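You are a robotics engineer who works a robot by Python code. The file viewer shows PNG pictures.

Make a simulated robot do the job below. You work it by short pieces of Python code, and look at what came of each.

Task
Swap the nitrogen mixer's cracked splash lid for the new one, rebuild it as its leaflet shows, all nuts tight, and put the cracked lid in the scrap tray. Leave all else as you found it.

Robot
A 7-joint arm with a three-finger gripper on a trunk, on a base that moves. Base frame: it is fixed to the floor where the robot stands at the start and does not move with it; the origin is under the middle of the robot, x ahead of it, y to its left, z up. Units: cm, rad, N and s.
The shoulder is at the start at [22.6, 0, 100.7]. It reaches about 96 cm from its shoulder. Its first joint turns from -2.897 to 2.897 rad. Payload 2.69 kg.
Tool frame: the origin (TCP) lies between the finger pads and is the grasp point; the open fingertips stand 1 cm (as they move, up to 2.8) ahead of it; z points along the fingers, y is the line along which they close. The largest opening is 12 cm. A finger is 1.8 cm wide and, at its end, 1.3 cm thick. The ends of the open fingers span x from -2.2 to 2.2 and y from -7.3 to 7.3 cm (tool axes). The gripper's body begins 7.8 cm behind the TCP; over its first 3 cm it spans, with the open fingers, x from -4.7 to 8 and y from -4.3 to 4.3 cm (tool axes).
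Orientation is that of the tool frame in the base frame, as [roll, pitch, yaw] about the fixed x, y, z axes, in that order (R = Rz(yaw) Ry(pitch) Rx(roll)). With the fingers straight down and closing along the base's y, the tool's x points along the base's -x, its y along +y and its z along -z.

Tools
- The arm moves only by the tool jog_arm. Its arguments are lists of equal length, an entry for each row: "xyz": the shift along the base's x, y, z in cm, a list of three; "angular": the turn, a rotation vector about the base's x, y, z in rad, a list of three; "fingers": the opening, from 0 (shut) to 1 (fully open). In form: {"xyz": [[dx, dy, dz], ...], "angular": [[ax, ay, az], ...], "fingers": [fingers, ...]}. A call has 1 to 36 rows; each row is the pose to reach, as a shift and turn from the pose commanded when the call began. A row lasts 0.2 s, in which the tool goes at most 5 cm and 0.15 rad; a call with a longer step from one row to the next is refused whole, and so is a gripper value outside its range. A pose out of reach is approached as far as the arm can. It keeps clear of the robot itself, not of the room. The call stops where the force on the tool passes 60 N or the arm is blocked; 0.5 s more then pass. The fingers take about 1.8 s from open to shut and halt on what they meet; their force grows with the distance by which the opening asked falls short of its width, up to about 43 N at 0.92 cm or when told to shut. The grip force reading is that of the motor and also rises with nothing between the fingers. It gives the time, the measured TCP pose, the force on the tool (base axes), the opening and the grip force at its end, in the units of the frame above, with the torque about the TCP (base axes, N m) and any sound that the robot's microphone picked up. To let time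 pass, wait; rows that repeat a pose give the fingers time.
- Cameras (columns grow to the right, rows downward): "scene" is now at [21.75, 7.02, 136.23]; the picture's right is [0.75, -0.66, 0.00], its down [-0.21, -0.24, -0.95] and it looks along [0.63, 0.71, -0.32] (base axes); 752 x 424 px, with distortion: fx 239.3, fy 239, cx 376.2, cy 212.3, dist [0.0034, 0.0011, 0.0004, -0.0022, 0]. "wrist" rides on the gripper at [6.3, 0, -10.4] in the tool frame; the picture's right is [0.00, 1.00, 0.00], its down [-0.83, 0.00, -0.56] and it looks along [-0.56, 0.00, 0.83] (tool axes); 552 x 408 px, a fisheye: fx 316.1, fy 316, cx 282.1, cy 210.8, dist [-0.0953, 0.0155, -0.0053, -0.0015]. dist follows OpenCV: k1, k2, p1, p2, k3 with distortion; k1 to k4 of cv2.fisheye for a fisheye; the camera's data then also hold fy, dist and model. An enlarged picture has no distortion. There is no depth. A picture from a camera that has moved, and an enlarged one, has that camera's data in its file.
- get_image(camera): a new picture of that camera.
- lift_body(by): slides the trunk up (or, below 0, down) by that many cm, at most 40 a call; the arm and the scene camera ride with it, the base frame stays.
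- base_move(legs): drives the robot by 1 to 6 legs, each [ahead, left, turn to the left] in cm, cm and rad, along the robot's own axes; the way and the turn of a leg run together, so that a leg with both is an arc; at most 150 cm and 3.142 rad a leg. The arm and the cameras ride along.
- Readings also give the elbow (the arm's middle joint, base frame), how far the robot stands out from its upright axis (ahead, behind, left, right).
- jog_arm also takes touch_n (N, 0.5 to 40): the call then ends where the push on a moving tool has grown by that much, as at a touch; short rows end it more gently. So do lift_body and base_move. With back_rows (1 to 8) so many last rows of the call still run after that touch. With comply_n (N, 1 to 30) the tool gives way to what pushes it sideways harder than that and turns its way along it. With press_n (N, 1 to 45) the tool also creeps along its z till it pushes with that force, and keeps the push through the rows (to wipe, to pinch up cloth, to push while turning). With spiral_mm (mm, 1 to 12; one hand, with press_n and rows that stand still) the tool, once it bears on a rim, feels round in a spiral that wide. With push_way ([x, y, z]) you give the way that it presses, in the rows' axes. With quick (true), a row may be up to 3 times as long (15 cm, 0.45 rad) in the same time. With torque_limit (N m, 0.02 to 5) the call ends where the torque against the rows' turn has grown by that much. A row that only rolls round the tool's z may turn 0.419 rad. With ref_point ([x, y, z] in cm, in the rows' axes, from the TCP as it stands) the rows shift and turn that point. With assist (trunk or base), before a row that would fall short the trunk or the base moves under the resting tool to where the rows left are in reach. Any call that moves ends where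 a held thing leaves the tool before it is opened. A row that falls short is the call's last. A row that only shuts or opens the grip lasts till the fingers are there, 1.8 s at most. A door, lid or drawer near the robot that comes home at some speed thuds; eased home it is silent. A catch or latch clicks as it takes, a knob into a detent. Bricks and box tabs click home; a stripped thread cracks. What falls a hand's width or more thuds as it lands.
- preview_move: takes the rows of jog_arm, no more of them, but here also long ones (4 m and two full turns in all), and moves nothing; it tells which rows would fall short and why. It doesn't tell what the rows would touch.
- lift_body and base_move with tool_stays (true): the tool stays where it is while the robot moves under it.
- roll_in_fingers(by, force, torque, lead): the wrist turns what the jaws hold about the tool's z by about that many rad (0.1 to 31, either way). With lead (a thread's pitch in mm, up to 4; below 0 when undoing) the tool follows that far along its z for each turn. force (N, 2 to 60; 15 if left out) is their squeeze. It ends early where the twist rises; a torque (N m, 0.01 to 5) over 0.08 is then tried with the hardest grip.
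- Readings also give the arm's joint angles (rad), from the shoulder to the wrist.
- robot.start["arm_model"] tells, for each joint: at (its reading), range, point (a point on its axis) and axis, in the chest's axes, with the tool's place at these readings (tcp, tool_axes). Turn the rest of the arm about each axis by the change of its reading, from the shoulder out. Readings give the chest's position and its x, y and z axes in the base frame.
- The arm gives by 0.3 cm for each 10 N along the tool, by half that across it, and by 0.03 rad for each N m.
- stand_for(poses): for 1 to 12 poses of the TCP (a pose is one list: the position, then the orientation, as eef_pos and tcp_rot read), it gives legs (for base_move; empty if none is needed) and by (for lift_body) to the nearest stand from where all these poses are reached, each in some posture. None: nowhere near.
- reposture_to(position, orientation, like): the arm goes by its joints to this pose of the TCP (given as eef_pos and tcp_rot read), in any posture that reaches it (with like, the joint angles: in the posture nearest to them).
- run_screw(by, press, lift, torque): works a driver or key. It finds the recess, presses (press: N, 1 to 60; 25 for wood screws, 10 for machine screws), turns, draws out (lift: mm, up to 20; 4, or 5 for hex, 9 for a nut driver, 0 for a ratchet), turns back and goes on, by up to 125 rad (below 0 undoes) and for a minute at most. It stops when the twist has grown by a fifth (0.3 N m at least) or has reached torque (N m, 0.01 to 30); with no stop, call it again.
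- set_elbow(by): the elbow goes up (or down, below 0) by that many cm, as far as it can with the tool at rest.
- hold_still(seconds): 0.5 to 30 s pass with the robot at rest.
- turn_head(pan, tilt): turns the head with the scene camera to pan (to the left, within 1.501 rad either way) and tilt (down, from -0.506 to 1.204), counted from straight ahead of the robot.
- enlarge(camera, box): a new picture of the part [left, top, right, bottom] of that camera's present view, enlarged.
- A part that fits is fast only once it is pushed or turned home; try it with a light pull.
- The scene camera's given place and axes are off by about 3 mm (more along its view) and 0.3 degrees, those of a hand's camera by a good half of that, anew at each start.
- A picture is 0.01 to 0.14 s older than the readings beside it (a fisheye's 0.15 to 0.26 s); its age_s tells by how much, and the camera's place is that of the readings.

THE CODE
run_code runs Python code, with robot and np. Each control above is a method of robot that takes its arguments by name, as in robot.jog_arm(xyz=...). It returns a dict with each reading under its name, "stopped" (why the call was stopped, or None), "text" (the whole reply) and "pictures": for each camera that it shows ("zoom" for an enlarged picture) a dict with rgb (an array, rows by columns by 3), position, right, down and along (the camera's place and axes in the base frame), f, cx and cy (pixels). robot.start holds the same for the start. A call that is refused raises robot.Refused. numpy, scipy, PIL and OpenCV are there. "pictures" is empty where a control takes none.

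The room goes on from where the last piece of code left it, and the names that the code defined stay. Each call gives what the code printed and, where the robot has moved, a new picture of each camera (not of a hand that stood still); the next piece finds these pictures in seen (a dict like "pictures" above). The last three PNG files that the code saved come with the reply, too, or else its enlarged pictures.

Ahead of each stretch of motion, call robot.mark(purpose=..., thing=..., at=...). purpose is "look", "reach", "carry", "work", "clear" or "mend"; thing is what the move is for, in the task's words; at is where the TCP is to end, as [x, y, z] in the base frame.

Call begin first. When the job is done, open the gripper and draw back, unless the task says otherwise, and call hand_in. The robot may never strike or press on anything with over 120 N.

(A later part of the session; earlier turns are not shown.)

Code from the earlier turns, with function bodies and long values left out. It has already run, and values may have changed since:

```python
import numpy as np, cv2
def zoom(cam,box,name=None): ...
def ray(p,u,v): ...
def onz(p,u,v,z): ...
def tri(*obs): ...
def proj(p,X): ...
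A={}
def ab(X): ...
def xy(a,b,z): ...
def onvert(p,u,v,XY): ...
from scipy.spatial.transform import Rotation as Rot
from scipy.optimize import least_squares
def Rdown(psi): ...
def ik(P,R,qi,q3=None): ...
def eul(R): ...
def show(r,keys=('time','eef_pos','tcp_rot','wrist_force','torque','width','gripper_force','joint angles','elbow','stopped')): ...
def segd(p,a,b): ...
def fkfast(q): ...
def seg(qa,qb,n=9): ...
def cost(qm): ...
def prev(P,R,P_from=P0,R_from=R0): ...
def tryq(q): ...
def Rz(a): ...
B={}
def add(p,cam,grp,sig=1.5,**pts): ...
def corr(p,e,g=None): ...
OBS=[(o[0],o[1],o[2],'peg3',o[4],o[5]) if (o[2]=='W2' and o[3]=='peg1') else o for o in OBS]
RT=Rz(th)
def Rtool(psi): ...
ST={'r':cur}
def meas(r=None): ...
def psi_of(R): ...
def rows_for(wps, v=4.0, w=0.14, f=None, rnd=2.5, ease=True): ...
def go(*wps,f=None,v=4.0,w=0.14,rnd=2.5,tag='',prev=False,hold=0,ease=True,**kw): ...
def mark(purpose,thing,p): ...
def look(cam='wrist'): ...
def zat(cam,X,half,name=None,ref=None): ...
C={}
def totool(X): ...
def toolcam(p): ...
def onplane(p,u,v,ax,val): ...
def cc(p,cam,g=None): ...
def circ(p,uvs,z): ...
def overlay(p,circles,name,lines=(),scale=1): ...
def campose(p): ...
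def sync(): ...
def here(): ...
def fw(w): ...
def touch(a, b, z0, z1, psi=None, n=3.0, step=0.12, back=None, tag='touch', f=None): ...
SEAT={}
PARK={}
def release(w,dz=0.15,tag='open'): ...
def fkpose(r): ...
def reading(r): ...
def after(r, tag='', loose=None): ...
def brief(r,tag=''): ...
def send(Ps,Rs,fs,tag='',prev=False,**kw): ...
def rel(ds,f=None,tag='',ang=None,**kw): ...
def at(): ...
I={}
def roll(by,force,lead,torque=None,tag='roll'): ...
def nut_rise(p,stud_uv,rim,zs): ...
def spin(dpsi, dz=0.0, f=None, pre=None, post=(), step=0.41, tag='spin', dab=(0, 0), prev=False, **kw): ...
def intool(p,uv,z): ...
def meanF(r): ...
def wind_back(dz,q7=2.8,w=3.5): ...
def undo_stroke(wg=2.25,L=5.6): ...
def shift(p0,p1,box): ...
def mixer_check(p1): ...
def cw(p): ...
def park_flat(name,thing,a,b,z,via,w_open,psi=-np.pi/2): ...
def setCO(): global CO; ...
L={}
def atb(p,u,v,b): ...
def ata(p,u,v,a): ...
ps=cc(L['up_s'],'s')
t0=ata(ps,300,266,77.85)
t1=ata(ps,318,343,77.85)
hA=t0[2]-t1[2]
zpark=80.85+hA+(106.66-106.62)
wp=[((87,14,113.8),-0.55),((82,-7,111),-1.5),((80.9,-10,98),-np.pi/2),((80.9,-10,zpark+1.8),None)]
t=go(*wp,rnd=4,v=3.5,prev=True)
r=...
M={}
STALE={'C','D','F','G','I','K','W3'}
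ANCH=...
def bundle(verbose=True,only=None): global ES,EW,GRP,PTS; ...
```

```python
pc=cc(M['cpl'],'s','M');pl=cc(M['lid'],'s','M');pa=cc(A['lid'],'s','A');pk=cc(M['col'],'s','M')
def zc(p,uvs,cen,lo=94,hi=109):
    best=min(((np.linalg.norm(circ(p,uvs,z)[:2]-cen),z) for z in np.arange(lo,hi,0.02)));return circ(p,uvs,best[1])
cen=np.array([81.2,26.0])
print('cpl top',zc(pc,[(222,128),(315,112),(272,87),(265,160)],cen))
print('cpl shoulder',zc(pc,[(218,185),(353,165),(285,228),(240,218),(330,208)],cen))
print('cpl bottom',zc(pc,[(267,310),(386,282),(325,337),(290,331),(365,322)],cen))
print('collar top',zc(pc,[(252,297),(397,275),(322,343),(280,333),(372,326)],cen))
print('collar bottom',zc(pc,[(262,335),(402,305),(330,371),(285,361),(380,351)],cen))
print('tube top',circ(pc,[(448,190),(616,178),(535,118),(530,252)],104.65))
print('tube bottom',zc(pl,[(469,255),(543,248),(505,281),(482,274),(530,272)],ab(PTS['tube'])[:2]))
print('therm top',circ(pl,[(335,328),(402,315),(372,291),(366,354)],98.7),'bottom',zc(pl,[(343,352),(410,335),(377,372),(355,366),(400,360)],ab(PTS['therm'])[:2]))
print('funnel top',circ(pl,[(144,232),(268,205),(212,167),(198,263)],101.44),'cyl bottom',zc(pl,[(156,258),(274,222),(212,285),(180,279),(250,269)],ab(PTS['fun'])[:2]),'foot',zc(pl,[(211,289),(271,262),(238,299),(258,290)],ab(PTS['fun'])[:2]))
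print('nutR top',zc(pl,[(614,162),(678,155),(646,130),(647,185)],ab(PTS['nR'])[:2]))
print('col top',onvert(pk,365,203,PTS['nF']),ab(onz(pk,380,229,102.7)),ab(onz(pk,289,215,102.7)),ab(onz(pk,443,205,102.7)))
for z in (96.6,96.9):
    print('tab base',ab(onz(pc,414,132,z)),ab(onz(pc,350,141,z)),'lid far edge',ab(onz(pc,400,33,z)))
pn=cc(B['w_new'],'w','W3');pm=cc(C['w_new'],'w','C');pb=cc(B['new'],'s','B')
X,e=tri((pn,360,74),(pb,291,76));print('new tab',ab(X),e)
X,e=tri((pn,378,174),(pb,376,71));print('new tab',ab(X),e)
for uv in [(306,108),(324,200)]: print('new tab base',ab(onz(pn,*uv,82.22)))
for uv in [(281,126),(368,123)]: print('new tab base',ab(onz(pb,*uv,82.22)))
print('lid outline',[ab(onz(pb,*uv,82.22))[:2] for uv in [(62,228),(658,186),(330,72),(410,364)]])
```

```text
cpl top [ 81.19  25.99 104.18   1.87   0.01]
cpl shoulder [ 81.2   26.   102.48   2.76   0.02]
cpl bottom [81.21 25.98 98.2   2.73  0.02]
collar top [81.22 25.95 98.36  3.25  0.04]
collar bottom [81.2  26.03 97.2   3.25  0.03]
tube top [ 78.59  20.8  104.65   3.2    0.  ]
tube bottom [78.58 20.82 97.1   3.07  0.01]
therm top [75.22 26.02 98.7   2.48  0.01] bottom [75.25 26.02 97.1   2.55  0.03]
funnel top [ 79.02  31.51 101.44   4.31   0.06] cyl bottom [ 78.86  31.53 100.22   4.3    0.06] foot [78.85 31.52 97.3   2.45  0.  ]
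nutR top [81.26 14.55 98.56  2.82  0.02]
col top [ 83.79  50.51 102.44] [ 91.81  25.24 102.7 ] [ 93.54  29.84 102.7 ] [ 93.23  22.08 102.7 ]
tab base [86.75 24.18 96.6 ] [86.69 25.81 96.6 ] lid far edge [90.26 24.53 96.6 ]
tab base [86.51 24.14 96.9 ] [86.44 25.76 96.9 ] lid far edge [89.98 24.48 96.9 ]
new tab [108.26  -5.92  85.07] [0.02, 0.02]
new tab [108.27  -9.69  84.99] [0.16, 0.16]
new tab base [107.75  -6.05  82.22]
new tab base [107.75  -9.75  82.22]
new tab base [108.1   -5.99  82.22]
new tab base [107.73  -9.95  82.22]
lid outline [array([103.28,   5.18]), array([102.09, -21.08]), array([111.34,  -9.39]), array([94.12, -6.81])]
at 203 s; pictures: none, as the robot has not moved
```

```python
from scipy.ndimage import map_coordinates,gaussian_filter
def fitc(p,a,b,z,dias,search=0.45,arc=None,name=None,clip=40):
    im=gaussian_filter(p['rgb'].astype(float),(1,1,0));t=np.linspace(0,2*np.pi,72,endpoint=False) if arc is None else np.linspace(*arc,50)
    cs=np.c_[np.cos(t),np.sin(t)];dias=np.atleast_1d(dias)
    def score(x):
        s=0
        for d in dias:
            v=[]
            for e in(-0.025,0.025):
                Q=np.c_[x[:2]+cs*(d/2+e),np.full(len(t),z)]@RT.T;uv=proj(p,Q)
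                v.append(np.stack([map_coordinates(im[...,c],[uv[:,1],uv[:,0]],order=1,mode='nearest') for c in range(3)],1))
            s+=np.sqrt(np.minimum(np.linalg.norm(v[0]-v[1],axis=1),clip)).mean()
        return s/len(dias)
    g=np.arange(-search,search+1e-6,0.04);best=max((score(np.array([a+i,b+j])),a+i,b+j) for i in g for j in g)
    g=np.arange(-0.04,0.041,0.01);best=max((score(np.array([best[1]+i,best[2]+j])),best[1]+i,best[2]+j) for i in g for j in g)
    if name: overlay(p,[(best[1],best[2],z,d) for d in dias],name)
    print('fit',np.array(best[1:]),'score',round(best[0],2),'off map',np.array(best[1:])-[a,b]);return np.array(best[1:])
def travel(wps,f0,f1,tag,rnd=5,hold=2,n0=3,**kw):
    Ps,Rs=rows_for(wps,rnd=rnd,**kw);Ps+=[Ps[-1]]*hold;Rs+=[Rs[-1]]*hold
    return send(Ps,Rs,[f0]*n0+[f1]*(len(Ps)-n0),tag)
mark('reach','white tube',(78.58,20.81,104.5))
h=here()
r=travel([((h[0],h[1],92),None),((79,7,108),None),((78.58,20.81,108.6),-np.pi/2)],ST['f'],fw(4.2),'over tube',n0=4)
N={};N['t']=zat('wrist',(78.58,20.81,104.6),70);c=fitc(cw(N['t']),78.58,20.81,104.65,[3.2],name='a.png')
N['c']=zat('wrist',(80,25,100),75,'b.png')
```

```text
over tube t=206.6 cmd=[ 78.57  20.8  108.58] meas=[ 78.55  20.75 108.52] psi=-1.566 lean=(0.001,-0.004) F=[-0.24  0.27  0.4 ] T=[ 0.    0.01 -0.01] w=4.18 g=0.2 q7=-0.31 el=[ 66. -11. 121.]
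    >> ['mean force: [-0.11, 0.45, 0.06]']
fit [78.73 20.97] score 5.67 off map [0.15 0.16]
at 207 s; pictures: scene, wrist, a.png, b.png
```

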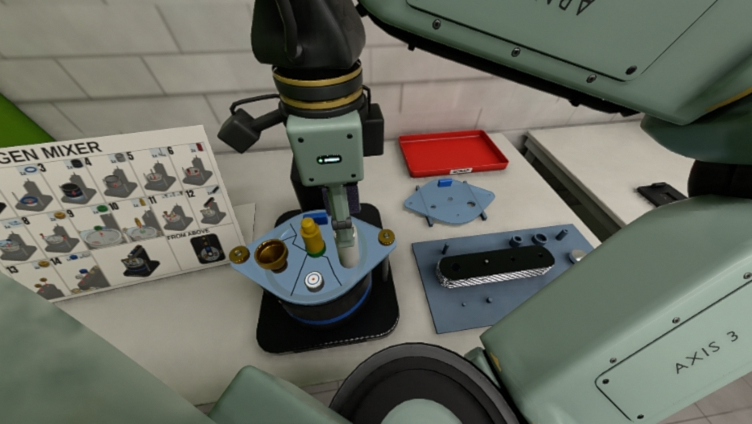

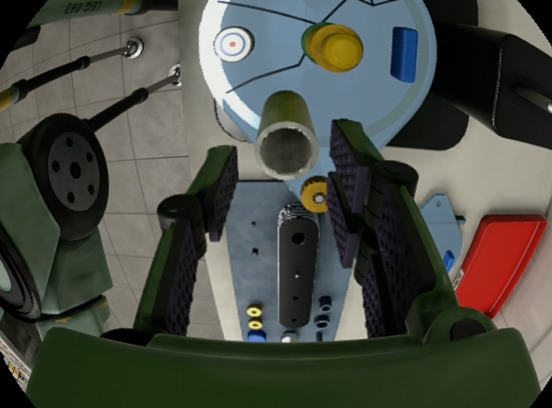

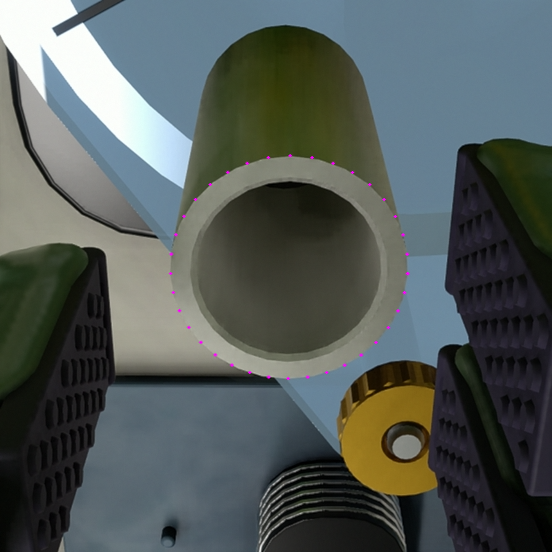

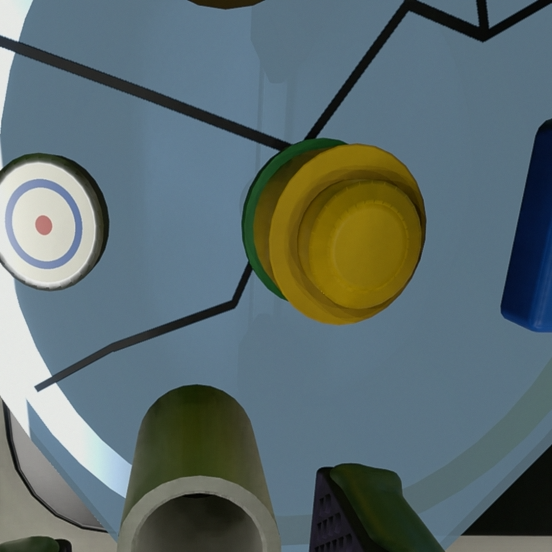

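```python
print(ab(onz(cw(N['c']),43.5,225,98.72))-ab(PTS['therm']),ab(onz(cw(N['t']),406,445,98.82))-ab(PTS['nR']),ab(onz(cw(N['c']),370,245,104.18)))
print(ab(ST['Pc']),ab(ST['r']['eef_pos']),psi_of(ST['R']),RT.T@ST['R'][:,2],RT.T@ST['Rc'][:,2])
add(N['c'],'w','N',sig=2,therm=(43.5,225));add(N['t'],'w','N',sig=2,nR=(406,445),tube=(290,268))
r=go(((78.68,20.93,104.4),-np.pi/2),v=2.5,tag='down',hold=2)
N['t2']=zat('wrist',(78.58,20.81,104.6),80);c=fitc(cw(N['t2']),78.58,20.81,104.65,[3.2],name='a.png')
```

```text
[0.1  0.21 0.  ] [ 0.06  0.17 -0.  ] [ 81.47  26.17 104.18]
[ 78.53  20.89 108.48] [ 78.58  20.61 108.57] -1.570215987066305 [ 0. -0. -1.] [-0. -0. -1.]
down t=207.9 cmd=[ 78.67  20.93 104.34] meas=[ 78.63  20.93 104.18] psi=-1.566 lean=(0.000,-0.003) F=[ 0.11 -0.34  0.7 ] T=[-0.04  0.02 -0.02] w=4.18 g=0.0 q7=-0.24 el=[ 68. -12. 118.]
    >> ['mean force: [0.14, 0.18, -0.39]']
fit [78.66 20.92] score 6.25 off map [0.08 0.11]
at 208 s; pictures: scene, wrist, a.png
```

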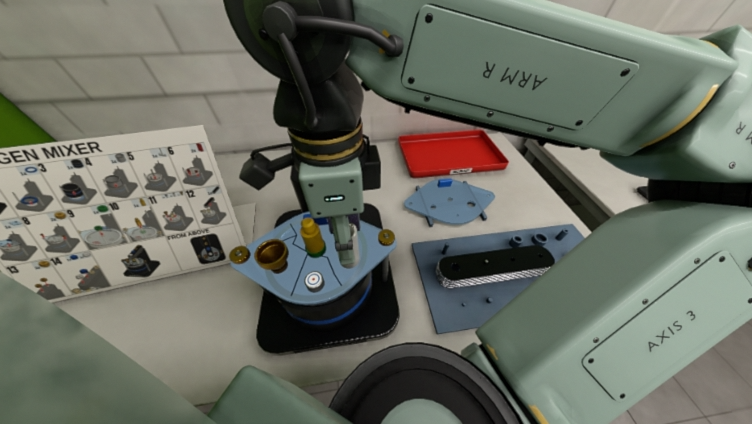

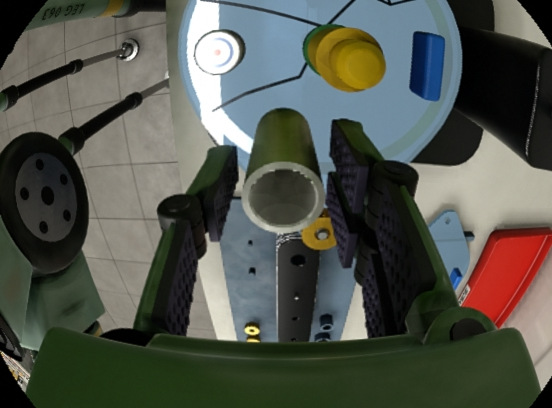

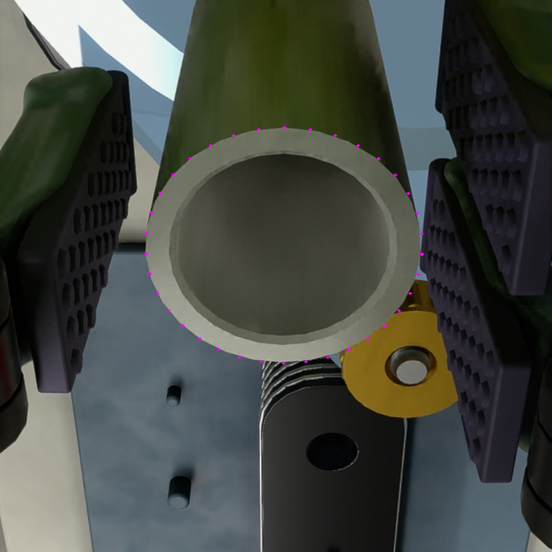

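```python
def seatpose(): return ((here()+at())/2,psi_of(ST['Rm']))
def grip_lift(name,thing,w,dz,touch_n=25):
    mark('work',thing,here())
    r=rel([[0,0,0]]*3,f=fw(w),tag='grip')
    SEAT[name]=seatpose();IMG[name]=ST['img']
    mark('carry',thing,here()+[0,0,dz])
    n=int(np.ceil((dz-0.4)/0.49))
    r=rel([[0,0,z] for z in [0.15]+list(np.linspace(0.4,dz,n+1))],touch_n=touch_n,tag='lift')
    assert not r['stopped'];return r
IMG={}
grip_lift('tube','white tube',2.45,4.0)
N['t_s']=zat('scene',(78.6,20.8,101),35,'b.png')
s2=ab(PTS['s2']);zt=s2[2]+SEAT['tube'][0][2]-97.1;print(zt)
mark('carry','white tube',(s2[0],s2[1],zt))
r=travel([((80,8,109.5),None),((s2[0],s2[1],99),-np.pi/2),((s2[0],s2[1],zt+2.6),None)],ST['f'],ST['f'],'over s2',rnd=4)
N['s1']=zat('wrist',ab(PTS['s1']),50);c=fitc(cw(N['s1']),*ab(PTS['s1']),[2.37,1.55],name='a.png')
N['t3']=zat('wrist',here(),80);c2=fitc(cw(N['t3']),*here()[:2],here()[2]+104.65-SEAT['tube'][0][2],[3.2],name='c.png')
```

```text
grip t=209.3 cmd=[ 78.68  20.93 104.33] meas=[ 78.74  20.93 104.27] psi=-1.576 lean=(-0.001,-0.004) F=[ 0.64  0.44 -0.4 ] T=[-0.01 -0.03  0.02] w=3.11 g=24.9 q7=-0.23 el=[ 68. -12. 118.]
    >> ['mean force: [-0.05, 0.01, 0.09]']
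lift t=211.7 cmd=[ 78.67  20.91 108.3 ] meas=[ 78.62  20.84 108.16] psi=-1.575 lean=(-0.000,-0.003) F=[-0.1   0.03 -0.3 ] T=[-0.02 -0.   -0.01] w=3.11 g=25.5 q7=-0.25 el=[ 68. -11. 119.]
89.65527266148362
over s2 t=215.7 cmd=[ 86.82 -25.42  92.26] meas=[ 86.81 -25.47  92.27] psi=-1.576 lean=(-0.000,-0.004) F=[ 0.82  0.71 -0.7 ] T=[0.   0.04 0.01] w=3.11 g=24.8 q7=-1.68 el=[ 52. -18. 110.]
    >> ['mean force: [-0.01, -0.09, -0.25]']
fit [ 86.85 -18.83] score 6.32 off map [0.06 0.08]
fit [ 86.86 -25.41] score 6.18 off map [0.04 0.01]
at 216 s; pictures: scene, wrist, b.png, a.png, c.png
```

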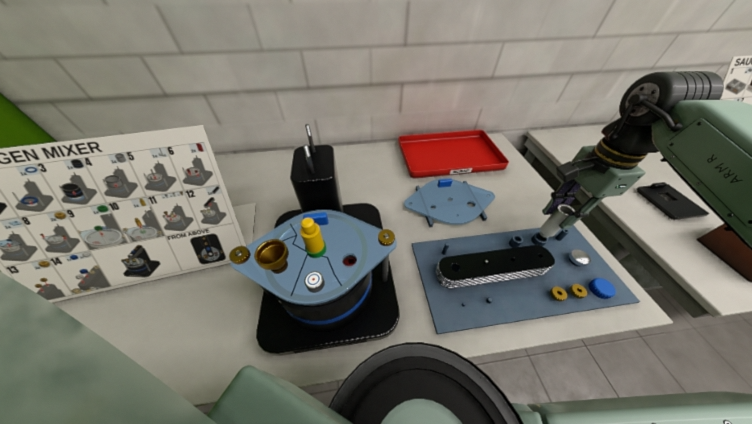

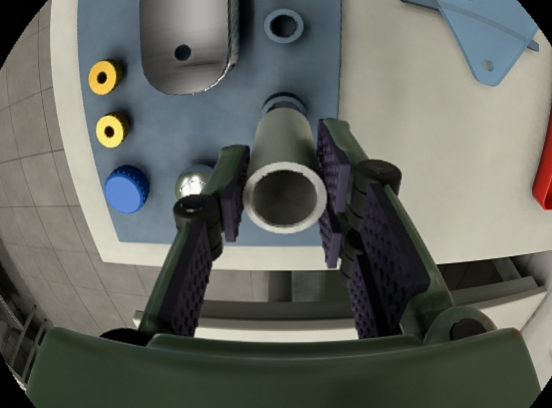

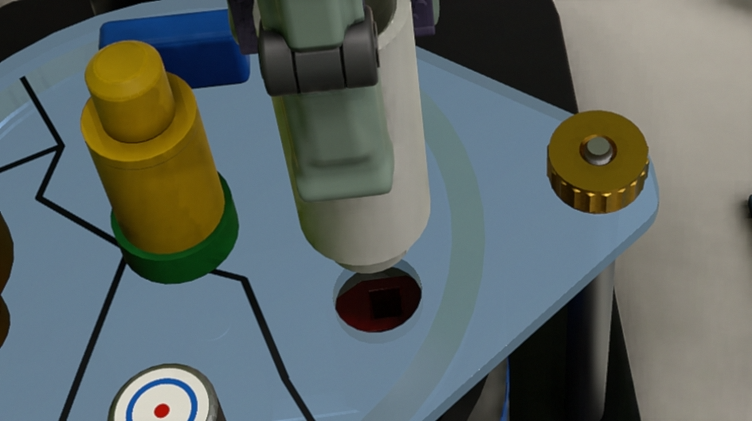

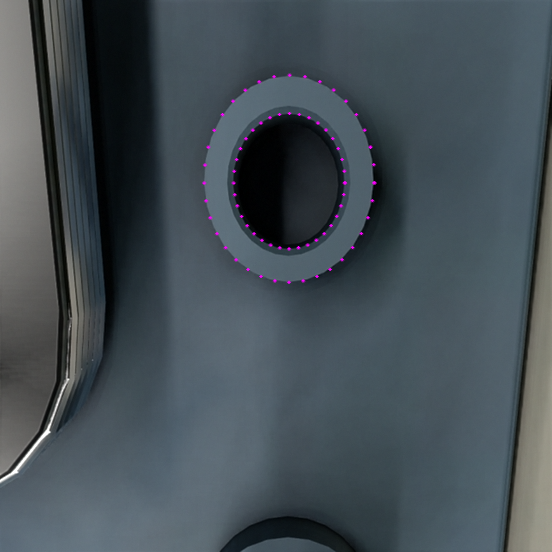

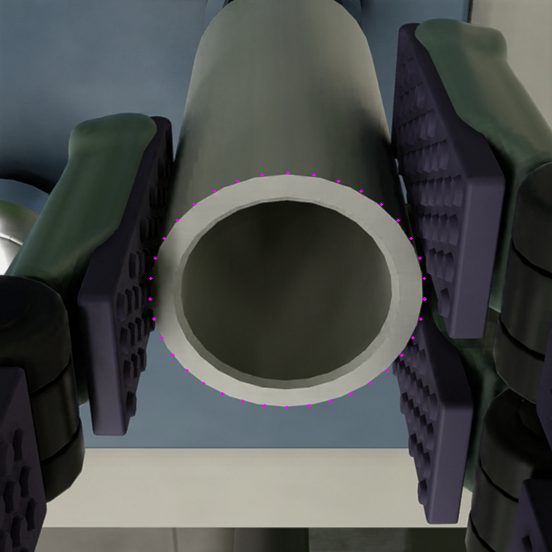

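```python
def insert(a,b,zt,n=5,z0=None,step=0.25,press=6,tol=0.25,psi=None,tag='insert'):
    z0=here()[2]-0.5 if z0 is None else z0
    r=touch(a,b,z0,zt-0.5,psi=psi,n=n,step=step,tag=tag)
    if at()[2]>zt+tol:
        r=rel([[0,0,0]]*(5+int(4*min(4,at()[2]-zt))),press_n=press,comply_n=1.0,tag='settle')
    return at()[2]-zt
e=insert(s2[0]+0.02,s2[1]+0.07,zt);print(e)
if abs(e)<0.3:
    PARK['tube']=seatpose()
    mark('clear','white tube',(s2[0],s2[1],95))
    rel([[0,0,0]],f=fw(4.2),tag='open')
    mark('reach','brass funnel',(78.9,31.6,102.6))
    h=here()
    r=travel([((h[0],h[1],97),None),((78,8,109.5),None),((78.9,28,109),None),((78.9,31.6,106),-np.pi/2)],ST['f'],fw(5.4),'over funnel',n0=4,rnd=3)
    N['f']=zat('wrist',(78.9,31.6,101.4),75);c=fitc(cw(N['f']),78.85,31.52,101.44,[4.3],name='a.png')
```

```text
insert t=218.9 cmd=[ 86.83 -25.36  89.64] meas=[ 86.8  -25.41  89.64] psi=-1.575 lean=(-0.000,-0.004) F=[-0.18 -0.26  0.5 ] T=[ 0.03 -0.01 -0.01] w=3.11 g=23.9 q7=-1.67 el=[ 52. -18. 108.]
    >> ['stopped in row 13: the force on the tool changed by as much as was asked']
-0.01927826310915748
open t=219.5 cmd=[ 86.82 -25.37  89.64] meas=[ 86.8  -25.41  89.64] psi=-1.575 lean=(-0.000,-0.004) F=[ 0.62  0.35 -0.3 ] T=[ 0.02 -0.01  0.02] w=4.2 g=0.1 q7=-1.67 el=[ 52. -18. 108.]
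    >> ['mean force: [0.06, -0.16, 0.12]']
over funnel t=224.1 cmd=[ 78.89  31.6  105.95] meas=[ 78.86  31.61 105.87] psi=-1.570 lean=(0.000,0.000) F=[-0.17  0.88 -0.4 ] T=[-0.02  0.03  0.02] w=5.4 g=0.1 q7=0.11 el=[ 80.  -3. 119.]
    >> ['mean force: [0.04, 0.18, -0.22]']
fit [79.13 31.79] score 6.32 off map [0.28 0.27]
at 224 s; pictures: scene, wrist, a.png
```

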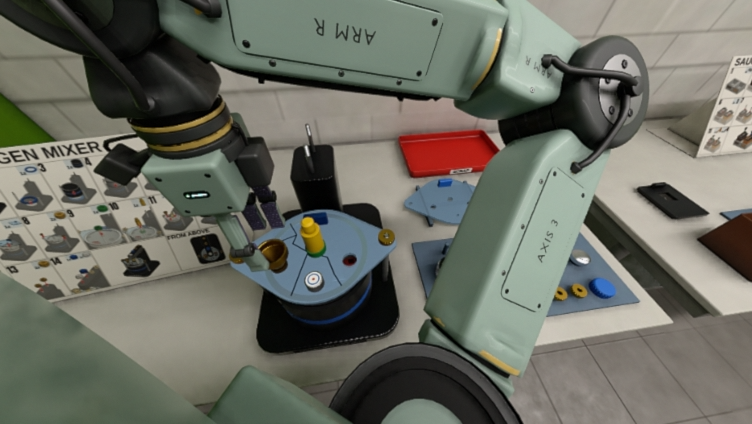

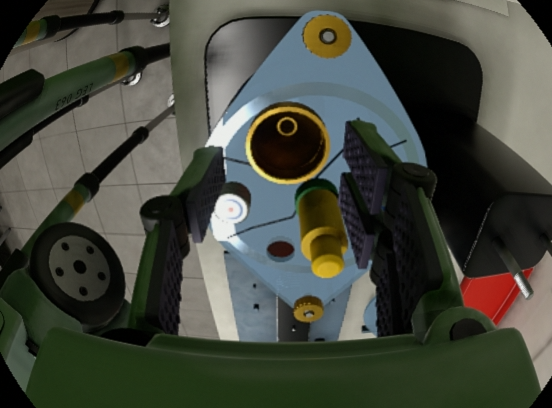

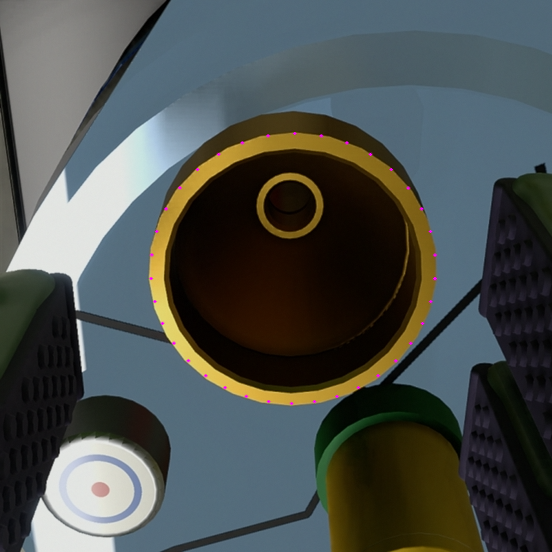

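```python
N['fl']=zat('wrist',ab(PTS['nL']),40,'a.png');N['fr']=zoom('wrist',[265,225,365,330],'b.png')
print(ab(onz(cw(N['f']),100,489,98.72))-ab(PTS['therm']));print(ab(ST['Pc']),ab(ST['r']['eef_pos']))
cL=fitc(cw(N['fl']),*ab(PTS['nL'])[:2],98.6,[2.72],name='a.png');cR=fitc(cw(N['fr']),*ab(PTS['nR'])[:2],98.6,[2.72],name='c.png')
```

```text
[0.07 0.14 0.  ]
[ 78.84  31.66 105.9 ] [ 78.88  31.56 105.84]
fit [81.37 37.59] score 6.32 off map [0.14 0.11]
fit [81.29 14.54] score 5.99 off map [0.05 0.05]
at 224 s; pictures: b.png, a.png, c.png
```

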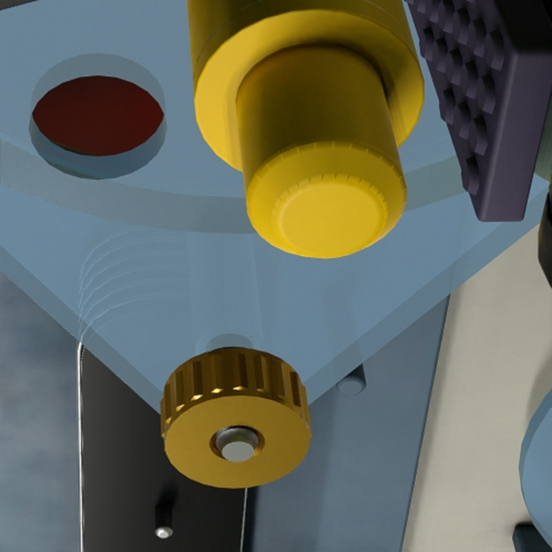

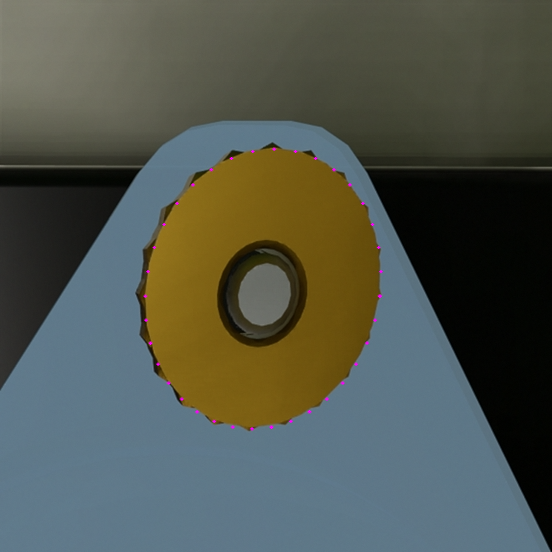

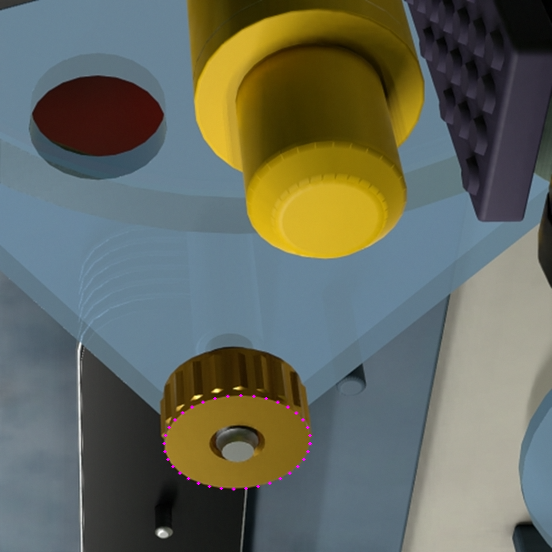

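```python
add(N['fl'],'w','N2',sig=2,nL=(264,294.5));add(N['fr'],'w','N2',sig=2,nR=(237,451));add(N['f'],'w','N2',sig=2,therm=(100,489))
r=go(((79.1,31.75,102.2),-np.pi/2),v=2.5,tag='down')
grip_lift('fun','brass funnel',3.6,4.0)
N['f_s']=zat('scene',(79,31.6,101),35,'b.png')
s1=ab(PTS['s1']);zt=s1[2]+SEAT['fun'][0][2]-97.1;print(zt)
mark('carry','brass funnel',(s1[0],s1[1],zt))
h=here()
r=travel([((77.5,31,112.5),None),((77,12,112),None),((s1[0],s1[1],100),-np.pi/2),((s1[0],s1[1],zt+3.4),None)],ST['f'],ST['f'],'over s1',rnd=3)
N['f3']=zat('wrist',here()-[0,0,1],80);c2=fitc(cw(N['f3']),*here()[:2],here()[2]+101.44-SEAT['fun'][0][2],[4.3],name='c.png')
```

```text
down t=225.2 cmd=[ 79.1   31.76 102.16] meas=[ 79.11  31.81 102.07] psi=-1.570 lean=(0.000,-0.000) F=[0.22 0.04 0.6 ] T=[-0.   -0.01 -0.01] w=5.4 g=0.1 q7=0.12 el=[ 81.  -4. 118.]
grip t=226.3 cmd=[ 79.1   31.76 102.14] meas=[ 79.11  31.77 102.08] psi=-1.570 lean=(0.000,0.000) F=[0.09 0.7  0.4 ] T=[-0.02  0.01  0.  ] w=4.32 g=26.3 q7=0.12 el=[ 81.  -4. 118.]
    >> ['mean force: [-0.11, 0.06, -0.02]']
lift t=228.7 cmd=[ 79.1   31.78 106.15] meas=[ 79.06  31.87 106.18] psi=-1.569 lean=(0.001,0.001) F=[-0.36  0.93 -1.1 ] T=[-0.01  0.    0.  ] w=4.32 g=26.1 q7=0.10 el=[ 80.  -3. 119.]
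88.2631116219001
over s1 t=233.2 cmd=[ 86.77 -18.91  91.66] meas=[ 86.66 -18.89  91.63] psi=-1.570 lean=(0.001,-0.001) F=[-0.3  0.4 -1.3] T=[0.   0.04 0.  ] w=4.29 g=26.0 q7=-1.51 el=[ 51. -18. 110.]
    >> ['mean force: [-0.55, -0.25, -0.91]']
fit [ 86.79 -18.88] score 6.21 off map [0.02 0.03]
at 233 s; pictures: scene, wrist, b.png, c.png
```

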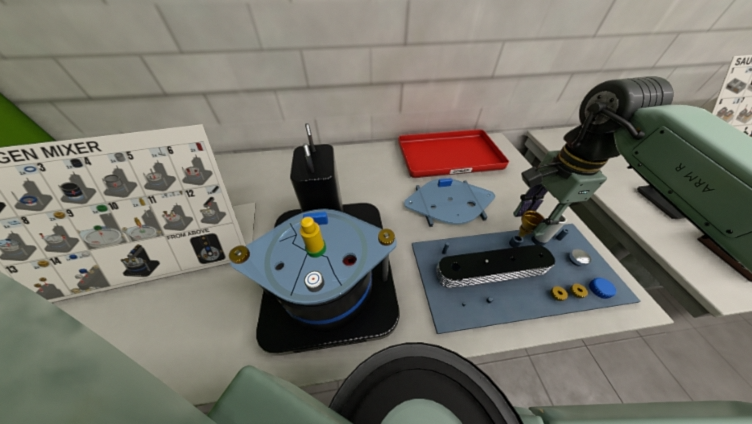

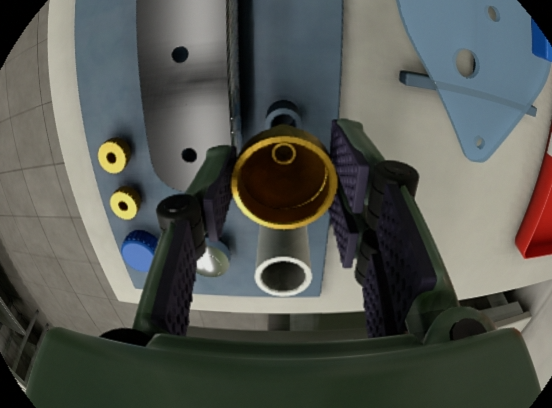

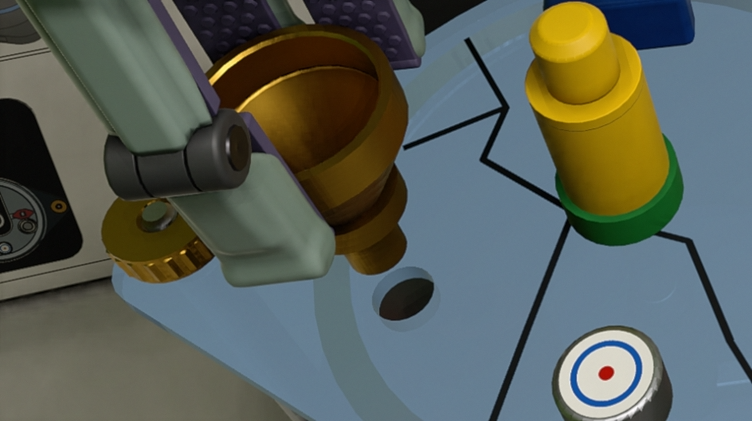

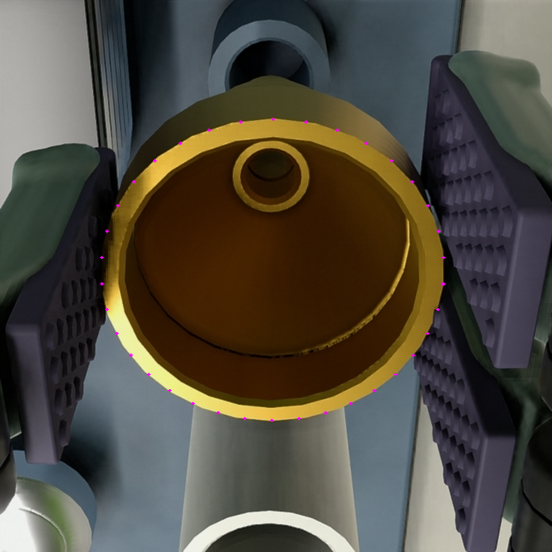

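```python
c=fitc(cw(N['f3']),*s1,[2.37,1.55],arc=(0.15,np.pi-0.15),search=0.3,name='c.png')
d=c-c2;print(d)
e=insert(here()[0]+d[0],here()[1]+d[1],zt);print(e)
if abs(e)<0.3:
    PARK['fun']=seatpose()
    mark('clear','brass funnel',(s1[0],s1[1],95))
    rel([[0,0,0]],f=fw(5.3),tag='open')
    mark('reach','thermometer',(75.3,26.1,100.1))
    h=here()
    r=travel([((h[0],h[1],95),None),((75.5,8,105.5),-0.5),((75.3,26.1,104),0)],ST['f'],fw(3.5),'over therm',n0=4,rnd=3)
    N['th']=zat('wrist',(75.3,26.1,98.7),60);c=fitc(cw(N['th']),75.25,26.01,98.72,[1.5,1.3],name='a.png')
```

```text
fit [ 86.78 -18.86] score 5.82 off map [-0.01  0.05]
[-0.01  0.02]
insert t=237.0 cmd=[ 86.79 -18.87  88.24] meas=[ 86.88 -18.8   88.24] psi=-1.570 lean=(0.001,-0.000) F=[ 0.36 -0.2   0.6 ] T=[0.01 0.03 0.01] w=4.29 g=26.0 q7=-1.50 el=[ 51. -18. 108.]
    >> ['stopped in row 16: the force on the tool changed by as much as was asked']
-0.020892700073986248
open t=237.6 cmd=[ 86.81 -18.86  88.24] meas=[ 86.88 -18.8   88.23] psi=-1.570 lean=(0.001,-0.000) F=[-0.18  0.47 -0.3 ] T=[0.01 0.01 0.01] w=5.33 g=0.0 q7=-1.50 el=[ 51. -18. 108.]
    >> ['mean force: [0.28, 0.25, 0.09]']
over therm t=241.5 cmd=[ 75.3   26.08 103.95] meas=[ 75.29  26.   103.87] psi=0.001 lean=(0.001,0.001) F=[ 0.04 -0.22 -0.2 ] T=[ 0.01  0.02 -0.01] w=3.5 g=0.0 q7=-1.56 el=[ 73.  -9. 119.]
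    >> ['mean force: [-0.52, 0.0, -0.31]']
fit [75.17 26.11] score 4.82 off map [-0.08  0.1 ]
at 242 s; pictures: scene, wrist, c.png, a.png
```

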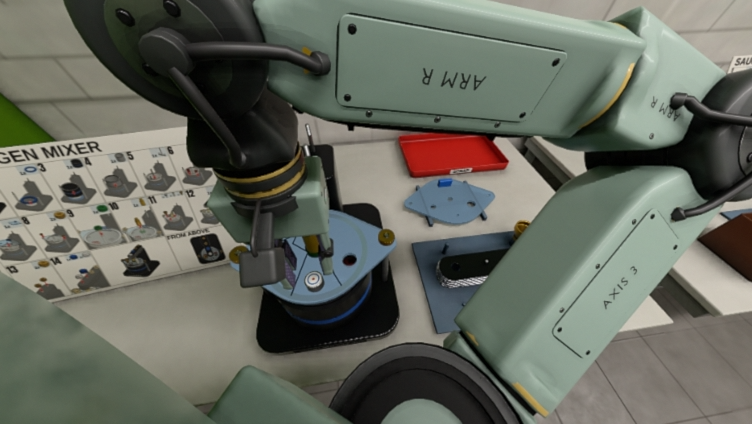

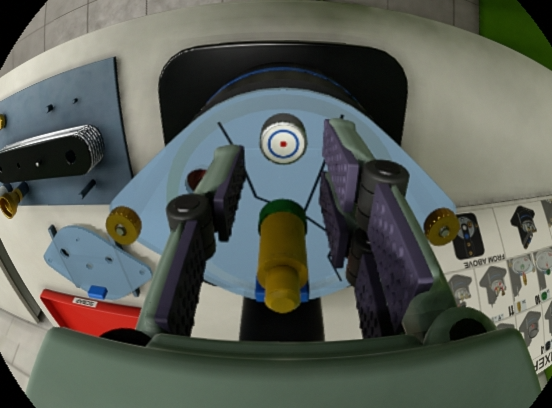

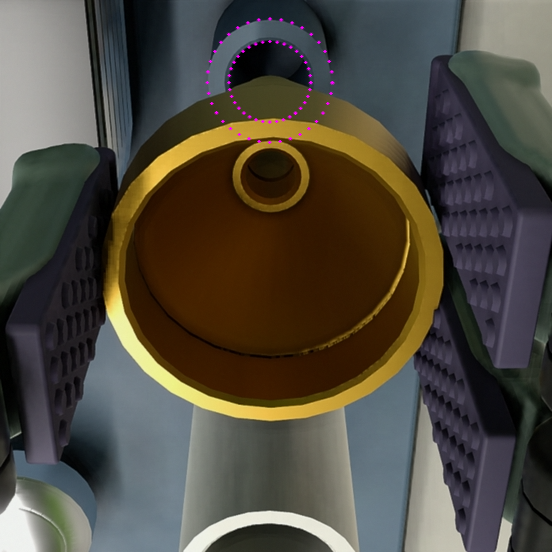

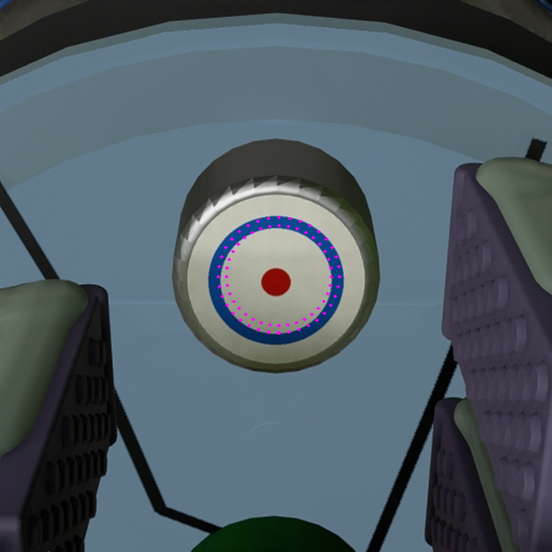

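```python
c=ab(onz(cw(N['th']),276,282,98.72));print(c);add(N['th'],'w','N3',sig=2,therm=(276,282))
t=go(((c[0],c[1],100.1),0),v=2.5,prev=True);assert 'every row' in t
r=go(((c[0],c[1],100.1),0),v=2.5,tag='down')
grip_lift('therm','thermometer',1.85,4.6)
N['th_s']=zat('scene',(75.3,26.1,100),35,'b.png')
s3=ab(PTS['s3']);zt=s3[2]+SEAT['therm'][0][2]-97.1;print(zt)
mark('carry','thermometer',(s3[0],s3[1],zt))
r=travel([((75,22,107.5),None),((76,8,107.5),-0.4),((s3[0],s3[1],101),-np.pi/2),((s3[0],s3[1],zt+5.0),None)],ST['f'],ST['f'],'over s3',rnd=3)
N['th3']=zat('wrist',here()-[0,0,4],70,'c.png')
```

```text
[75.25 26.08 98.72]
 3 rows: every row is in reach
down t=242.5 cmd=[ 75.26  26.09 100.1 ] meas=[ 75.33  26.11 100.11] psi=0.002 lean=(0.003,0.003) F=[-0.24  0.27  0.9 ] T=[-0.02 -0.    0.02] w=3.5 g=0.1 q7=-1.49 el=[ 75. -10. 116.]
grip t=243.9 cmd=[ 75.27  26.09 100.1 ] meas=[ 75.32  26.11 100.1 ] psi=0.002 lean=(0.003,0.003) F=[-0.19  0.05  0.3 ] T=[0.01 0.01 0.04] w=2.54 g=25.6 q7=-1.49 el=[ 75. -10. 116.]
    >> ['mean force: [-0.1, 0.06, -0.11]']
lift t=246.5 cmd=[ 75.27  26.08 104.72] meas=[ 75.25  26.   104.81] psi=0.002 lean=(0.002,0.004) F=[ 0.59 -0.48  0.6 ] T=[0.   0.01 0.02] w=2.54 g=25.2 q7=-1.50 el=[ 75.  -9. 118.]
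87.18542300086506
over s3 t=251.3 cmd=[ 86.79 -30.95  92.19] meas=[ 86.82 -31.    92.22] psi=-1.572 lean=(0.004,0.002) F=[-0.59 -0.25 -0.9 ] T=[0.04 0.01 0.01] w=2.54 g=25.0 q7=-1.84 el=[ 54. -18. 109.]
    >> ['mean force: [0.12, 0.22, -0.69]']
at 251 s; pictures: scene, wrist, b.png, c.png
```

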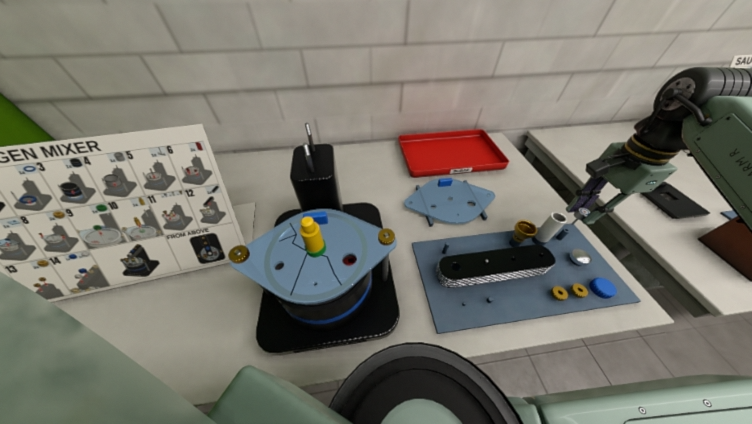

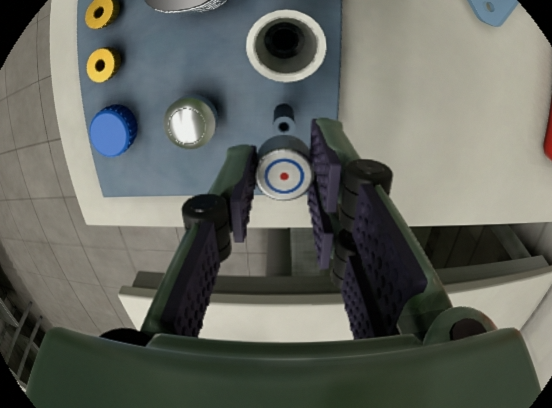

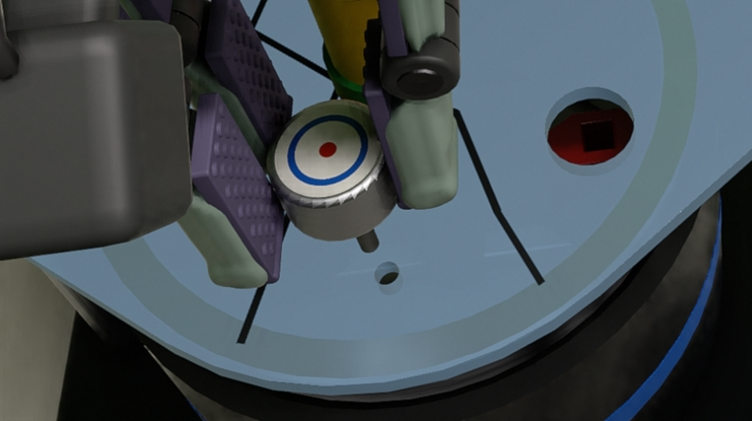

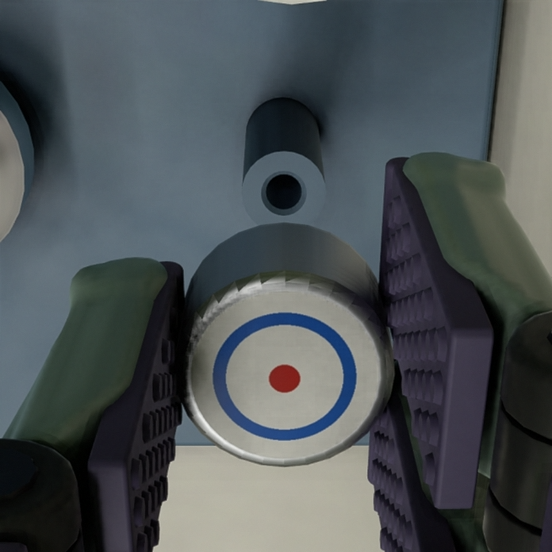

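```python
p=cw(N['th3']);c=ab(onz(p,284,192.5,s3[2]));c2=ab(onz(p,284.5,378.5,here()[2]+98.72-SEAT['therm'][0][2]));d=(c-c2)[:2];print(c,c2,d)
e=insert(here()[0]+d[0],here()[1]+d[1],zt,n=4,z0=zt+3.9,step=0.28,press=4);print(e)
if abs(e)<0.3:
    PARK['therm']=seatpose()
    mark('clear','thermometer',(s3[0],s3[1],96))
    rel([[0,0,0]],f=fw(3.6),tag='open')
    mark('reach','yellow coupling',(81.3,26.1,102.8))
    h=here()
    r=travel([((h[0],h[1],99),None),((81.3,8,108.5),None),((81.3,26.1,108.3),-np.pi/2)],ST['f'],fw(3.8),'over coupling',n0=4,rnd=3)
    N['cp']=zat('wrist',(81.3,26.1,102),70,'b.png');c=fitc(cw(N['cp']),81.25,26.05,102.48,[2.76],name='a.png')
```

```text
[ 86.84 -30.84  84.19] [ 86.81 -30.84  90.82] [ 0.03 -0.  ]
insert t=255.8 cmd=[ 86.83 -30.95  87.15] meas=[ 86.87 -30.96  87.15] psi=-1.572 lean=(0.006,0.000) F=[-0.1   0.75  0.  ] T=[-0.01  0.02  0.01] w=2.54 g=25.0 q7=-1.82 el=[ 53. -19. 107.]
    >> ['stopped in row 19: the force on the tool changed by as much as was asked']
-0.03865005818295231
open t=256.6 cmd=[ 86.84 -30.95  87.15] meas=[ 86.87 -30.96  87.15] psi=-1.572 lean=(0.006,0.000) F=[0.  0.  0.3] T=[-0.02 -0.02 -0.03] w=3.62 g=0.2 q7=-1.82 el=[ 53. -19. 107.]
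    >> ['mean force: [-0.42, -0.32, 0.25]']
over coupling t=261.0 cmd=[ 81.28  26.13 108.27] meas=[ 81.2   26.28 108.22] psi=-1.572 lean=(-0.001,-0.002) F=[ 0.14 -0.25  0.2 ] T=[0.02 0.02 0.04] w=3.8 g=0.1 q7=-0.13 el=[ 74.  -7. 120.]
    >> ['mean force: [-0.38, 0.62, 0.39]']
fit [81.32 26.08] score 4.83 off map [0.07 0.03]
at 261 s; pictures: scene, wrist, b.png, a.png
```

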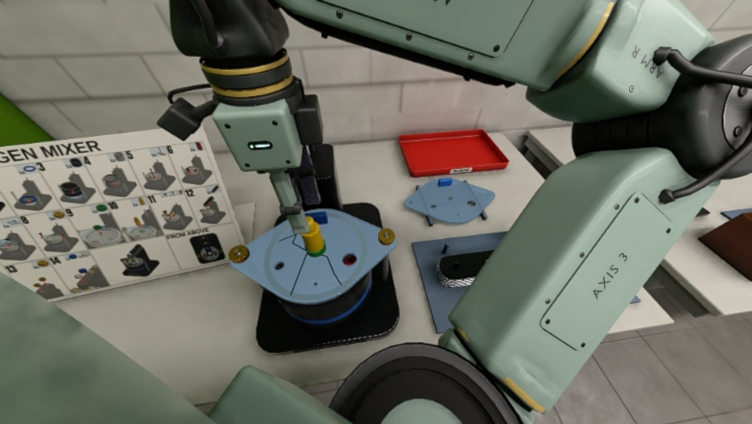

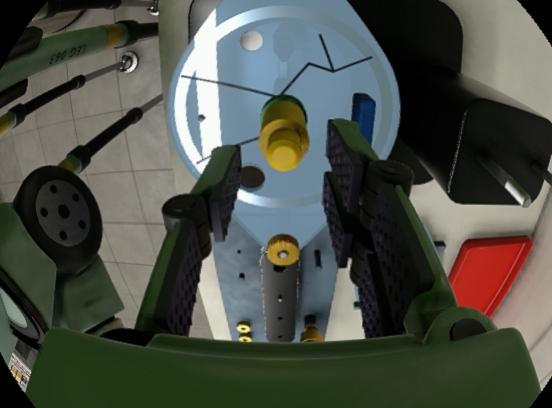

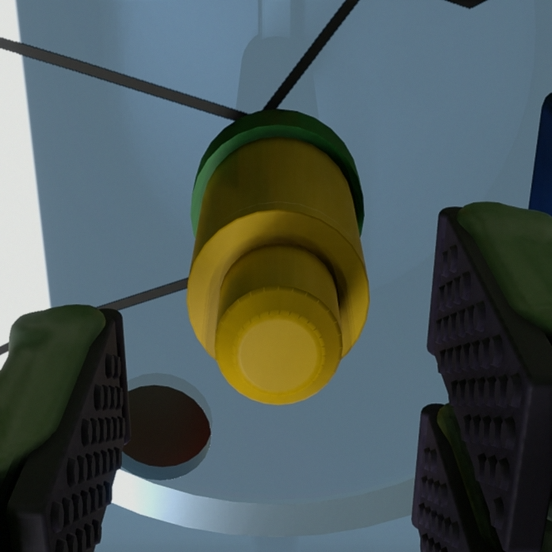

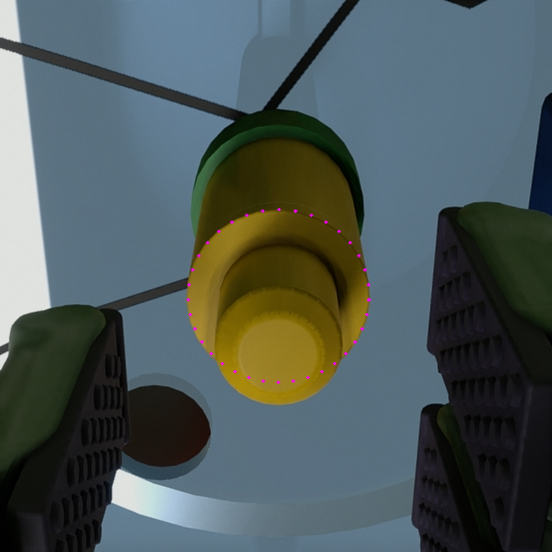

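```python
r=go(((81.31,26.08,102.6),-np.pi/2),v=2.5,tag='down')
grip_lift('cpl','yellow coupling',2.0,5.5)
N['cp_s']=zat('scene',(81.3,26.1,102),35,'b.png');N['cp_w']=zat('wrist',here()-[0,0,4],80,'a.png')
```

```text
down t=262.2 cmd=[ 81.31  26.09 102.6 ] meas=[ 81.3   26.13 102.59] psi=-1.571 lean=(-0.001,0.000) F=[-0.37 -0.21 -0.1 ] T=[ 0.01  0.02 -0.05] w=3.8 g=0.1 q7=-0.11 el=[ 75.  -8. 118.]
grip t=263.3 cmd=[ 81.31  26.1  102.6 ] meas=[ 81.3   26.13 102.6 ] psi=-1.571 lean=(-0.001,0.000) F=[-1.3  -0.57  0.5 ] T=[0.02 0.02 0.  ] w=2.63 g=24.2 q7=-0.11 el=[ 75.  -8. 118.]
    >> ['mean force: [0.05, 0.18, 0.03]']
lift t=266.3 cmd=[ 81.31  26.09 108.09] meas=[ 81.35  26.03 108.04] psi=-1.571 lean=(-0.001,-0.000) F=[ 0.13 -0.66  0.3 ] T=[-0.06 -0.03  0.01] w=2.63 g=24.4 q7=-0.13 el=[ 75.  -8. 120.]
at 266 s; pictures: scene, wrist, b.png, a.png
```

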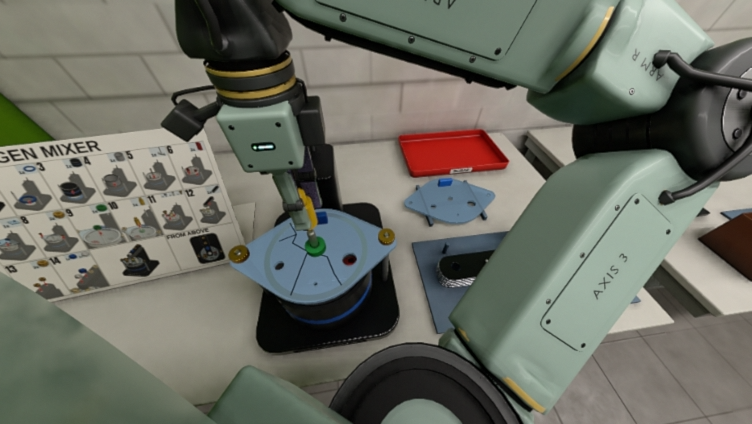

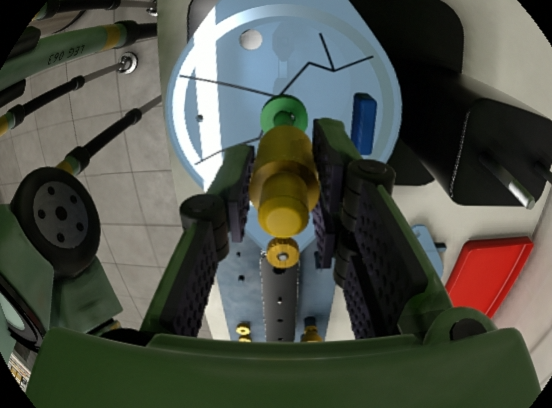

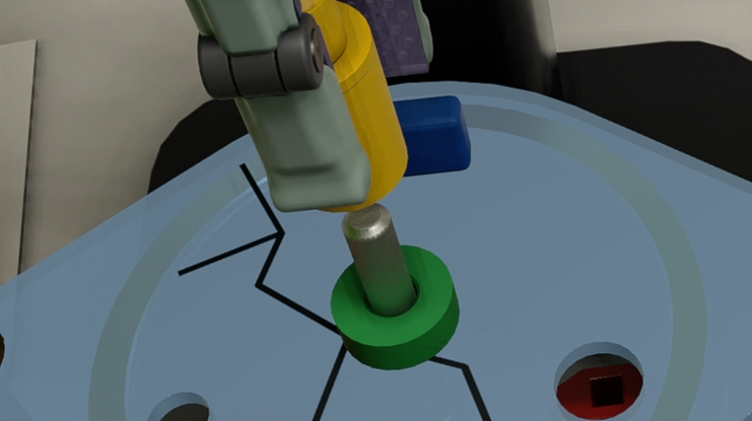

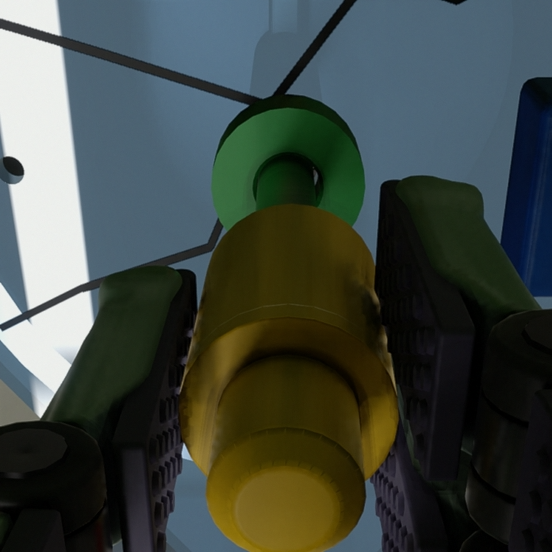

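```python
ps=cc(N['cp_s'],'s');print('shaft top',onvert(ps,366,217,xy(81.25,26.05,0)),circ(ps,[(342,225),(389,219),(366,204),(366,240)],102)[3])
g1=ab(PTS['peg1']);zt=80.85+SEAT['cpl'][0][2]-98.3
mark('carry','yellow coupling',(g1[0],g1[1],zt))
r=travel([((84,10,108.3),-0.7),((g1[0],g1[1],101),0),((g1[0],g1[1],94.8),None)],ST['f'],ST['f'],'over peg1',rnd=3)
N['p1']=zat('wrist',here()-[0,0,3.5],85,'a.png')
N['new']=zoom('wrist',[130,170,262,300],'b.png')
```

```text
shaft top [ 71.28  46.89 101.75] 1.1174952038685504
over peg1 t=269.8 cmd=[86.74 -0.92 94.81] meas=[86.63 -0.9  94.83] psi=-0.000 lean=(0.000,-0.005) F=[-0.67  1.33 -0.4 ] T=[-0.01 -0.03 -0.03] w=2.63 g=25.0 q7=-2.56 el=[ 55. -18. 111.]
    >> ['mean force: [0.41, -0.25, -0.49]']
at 270 s; pictures: scene, wrist, a.png, b.png
```

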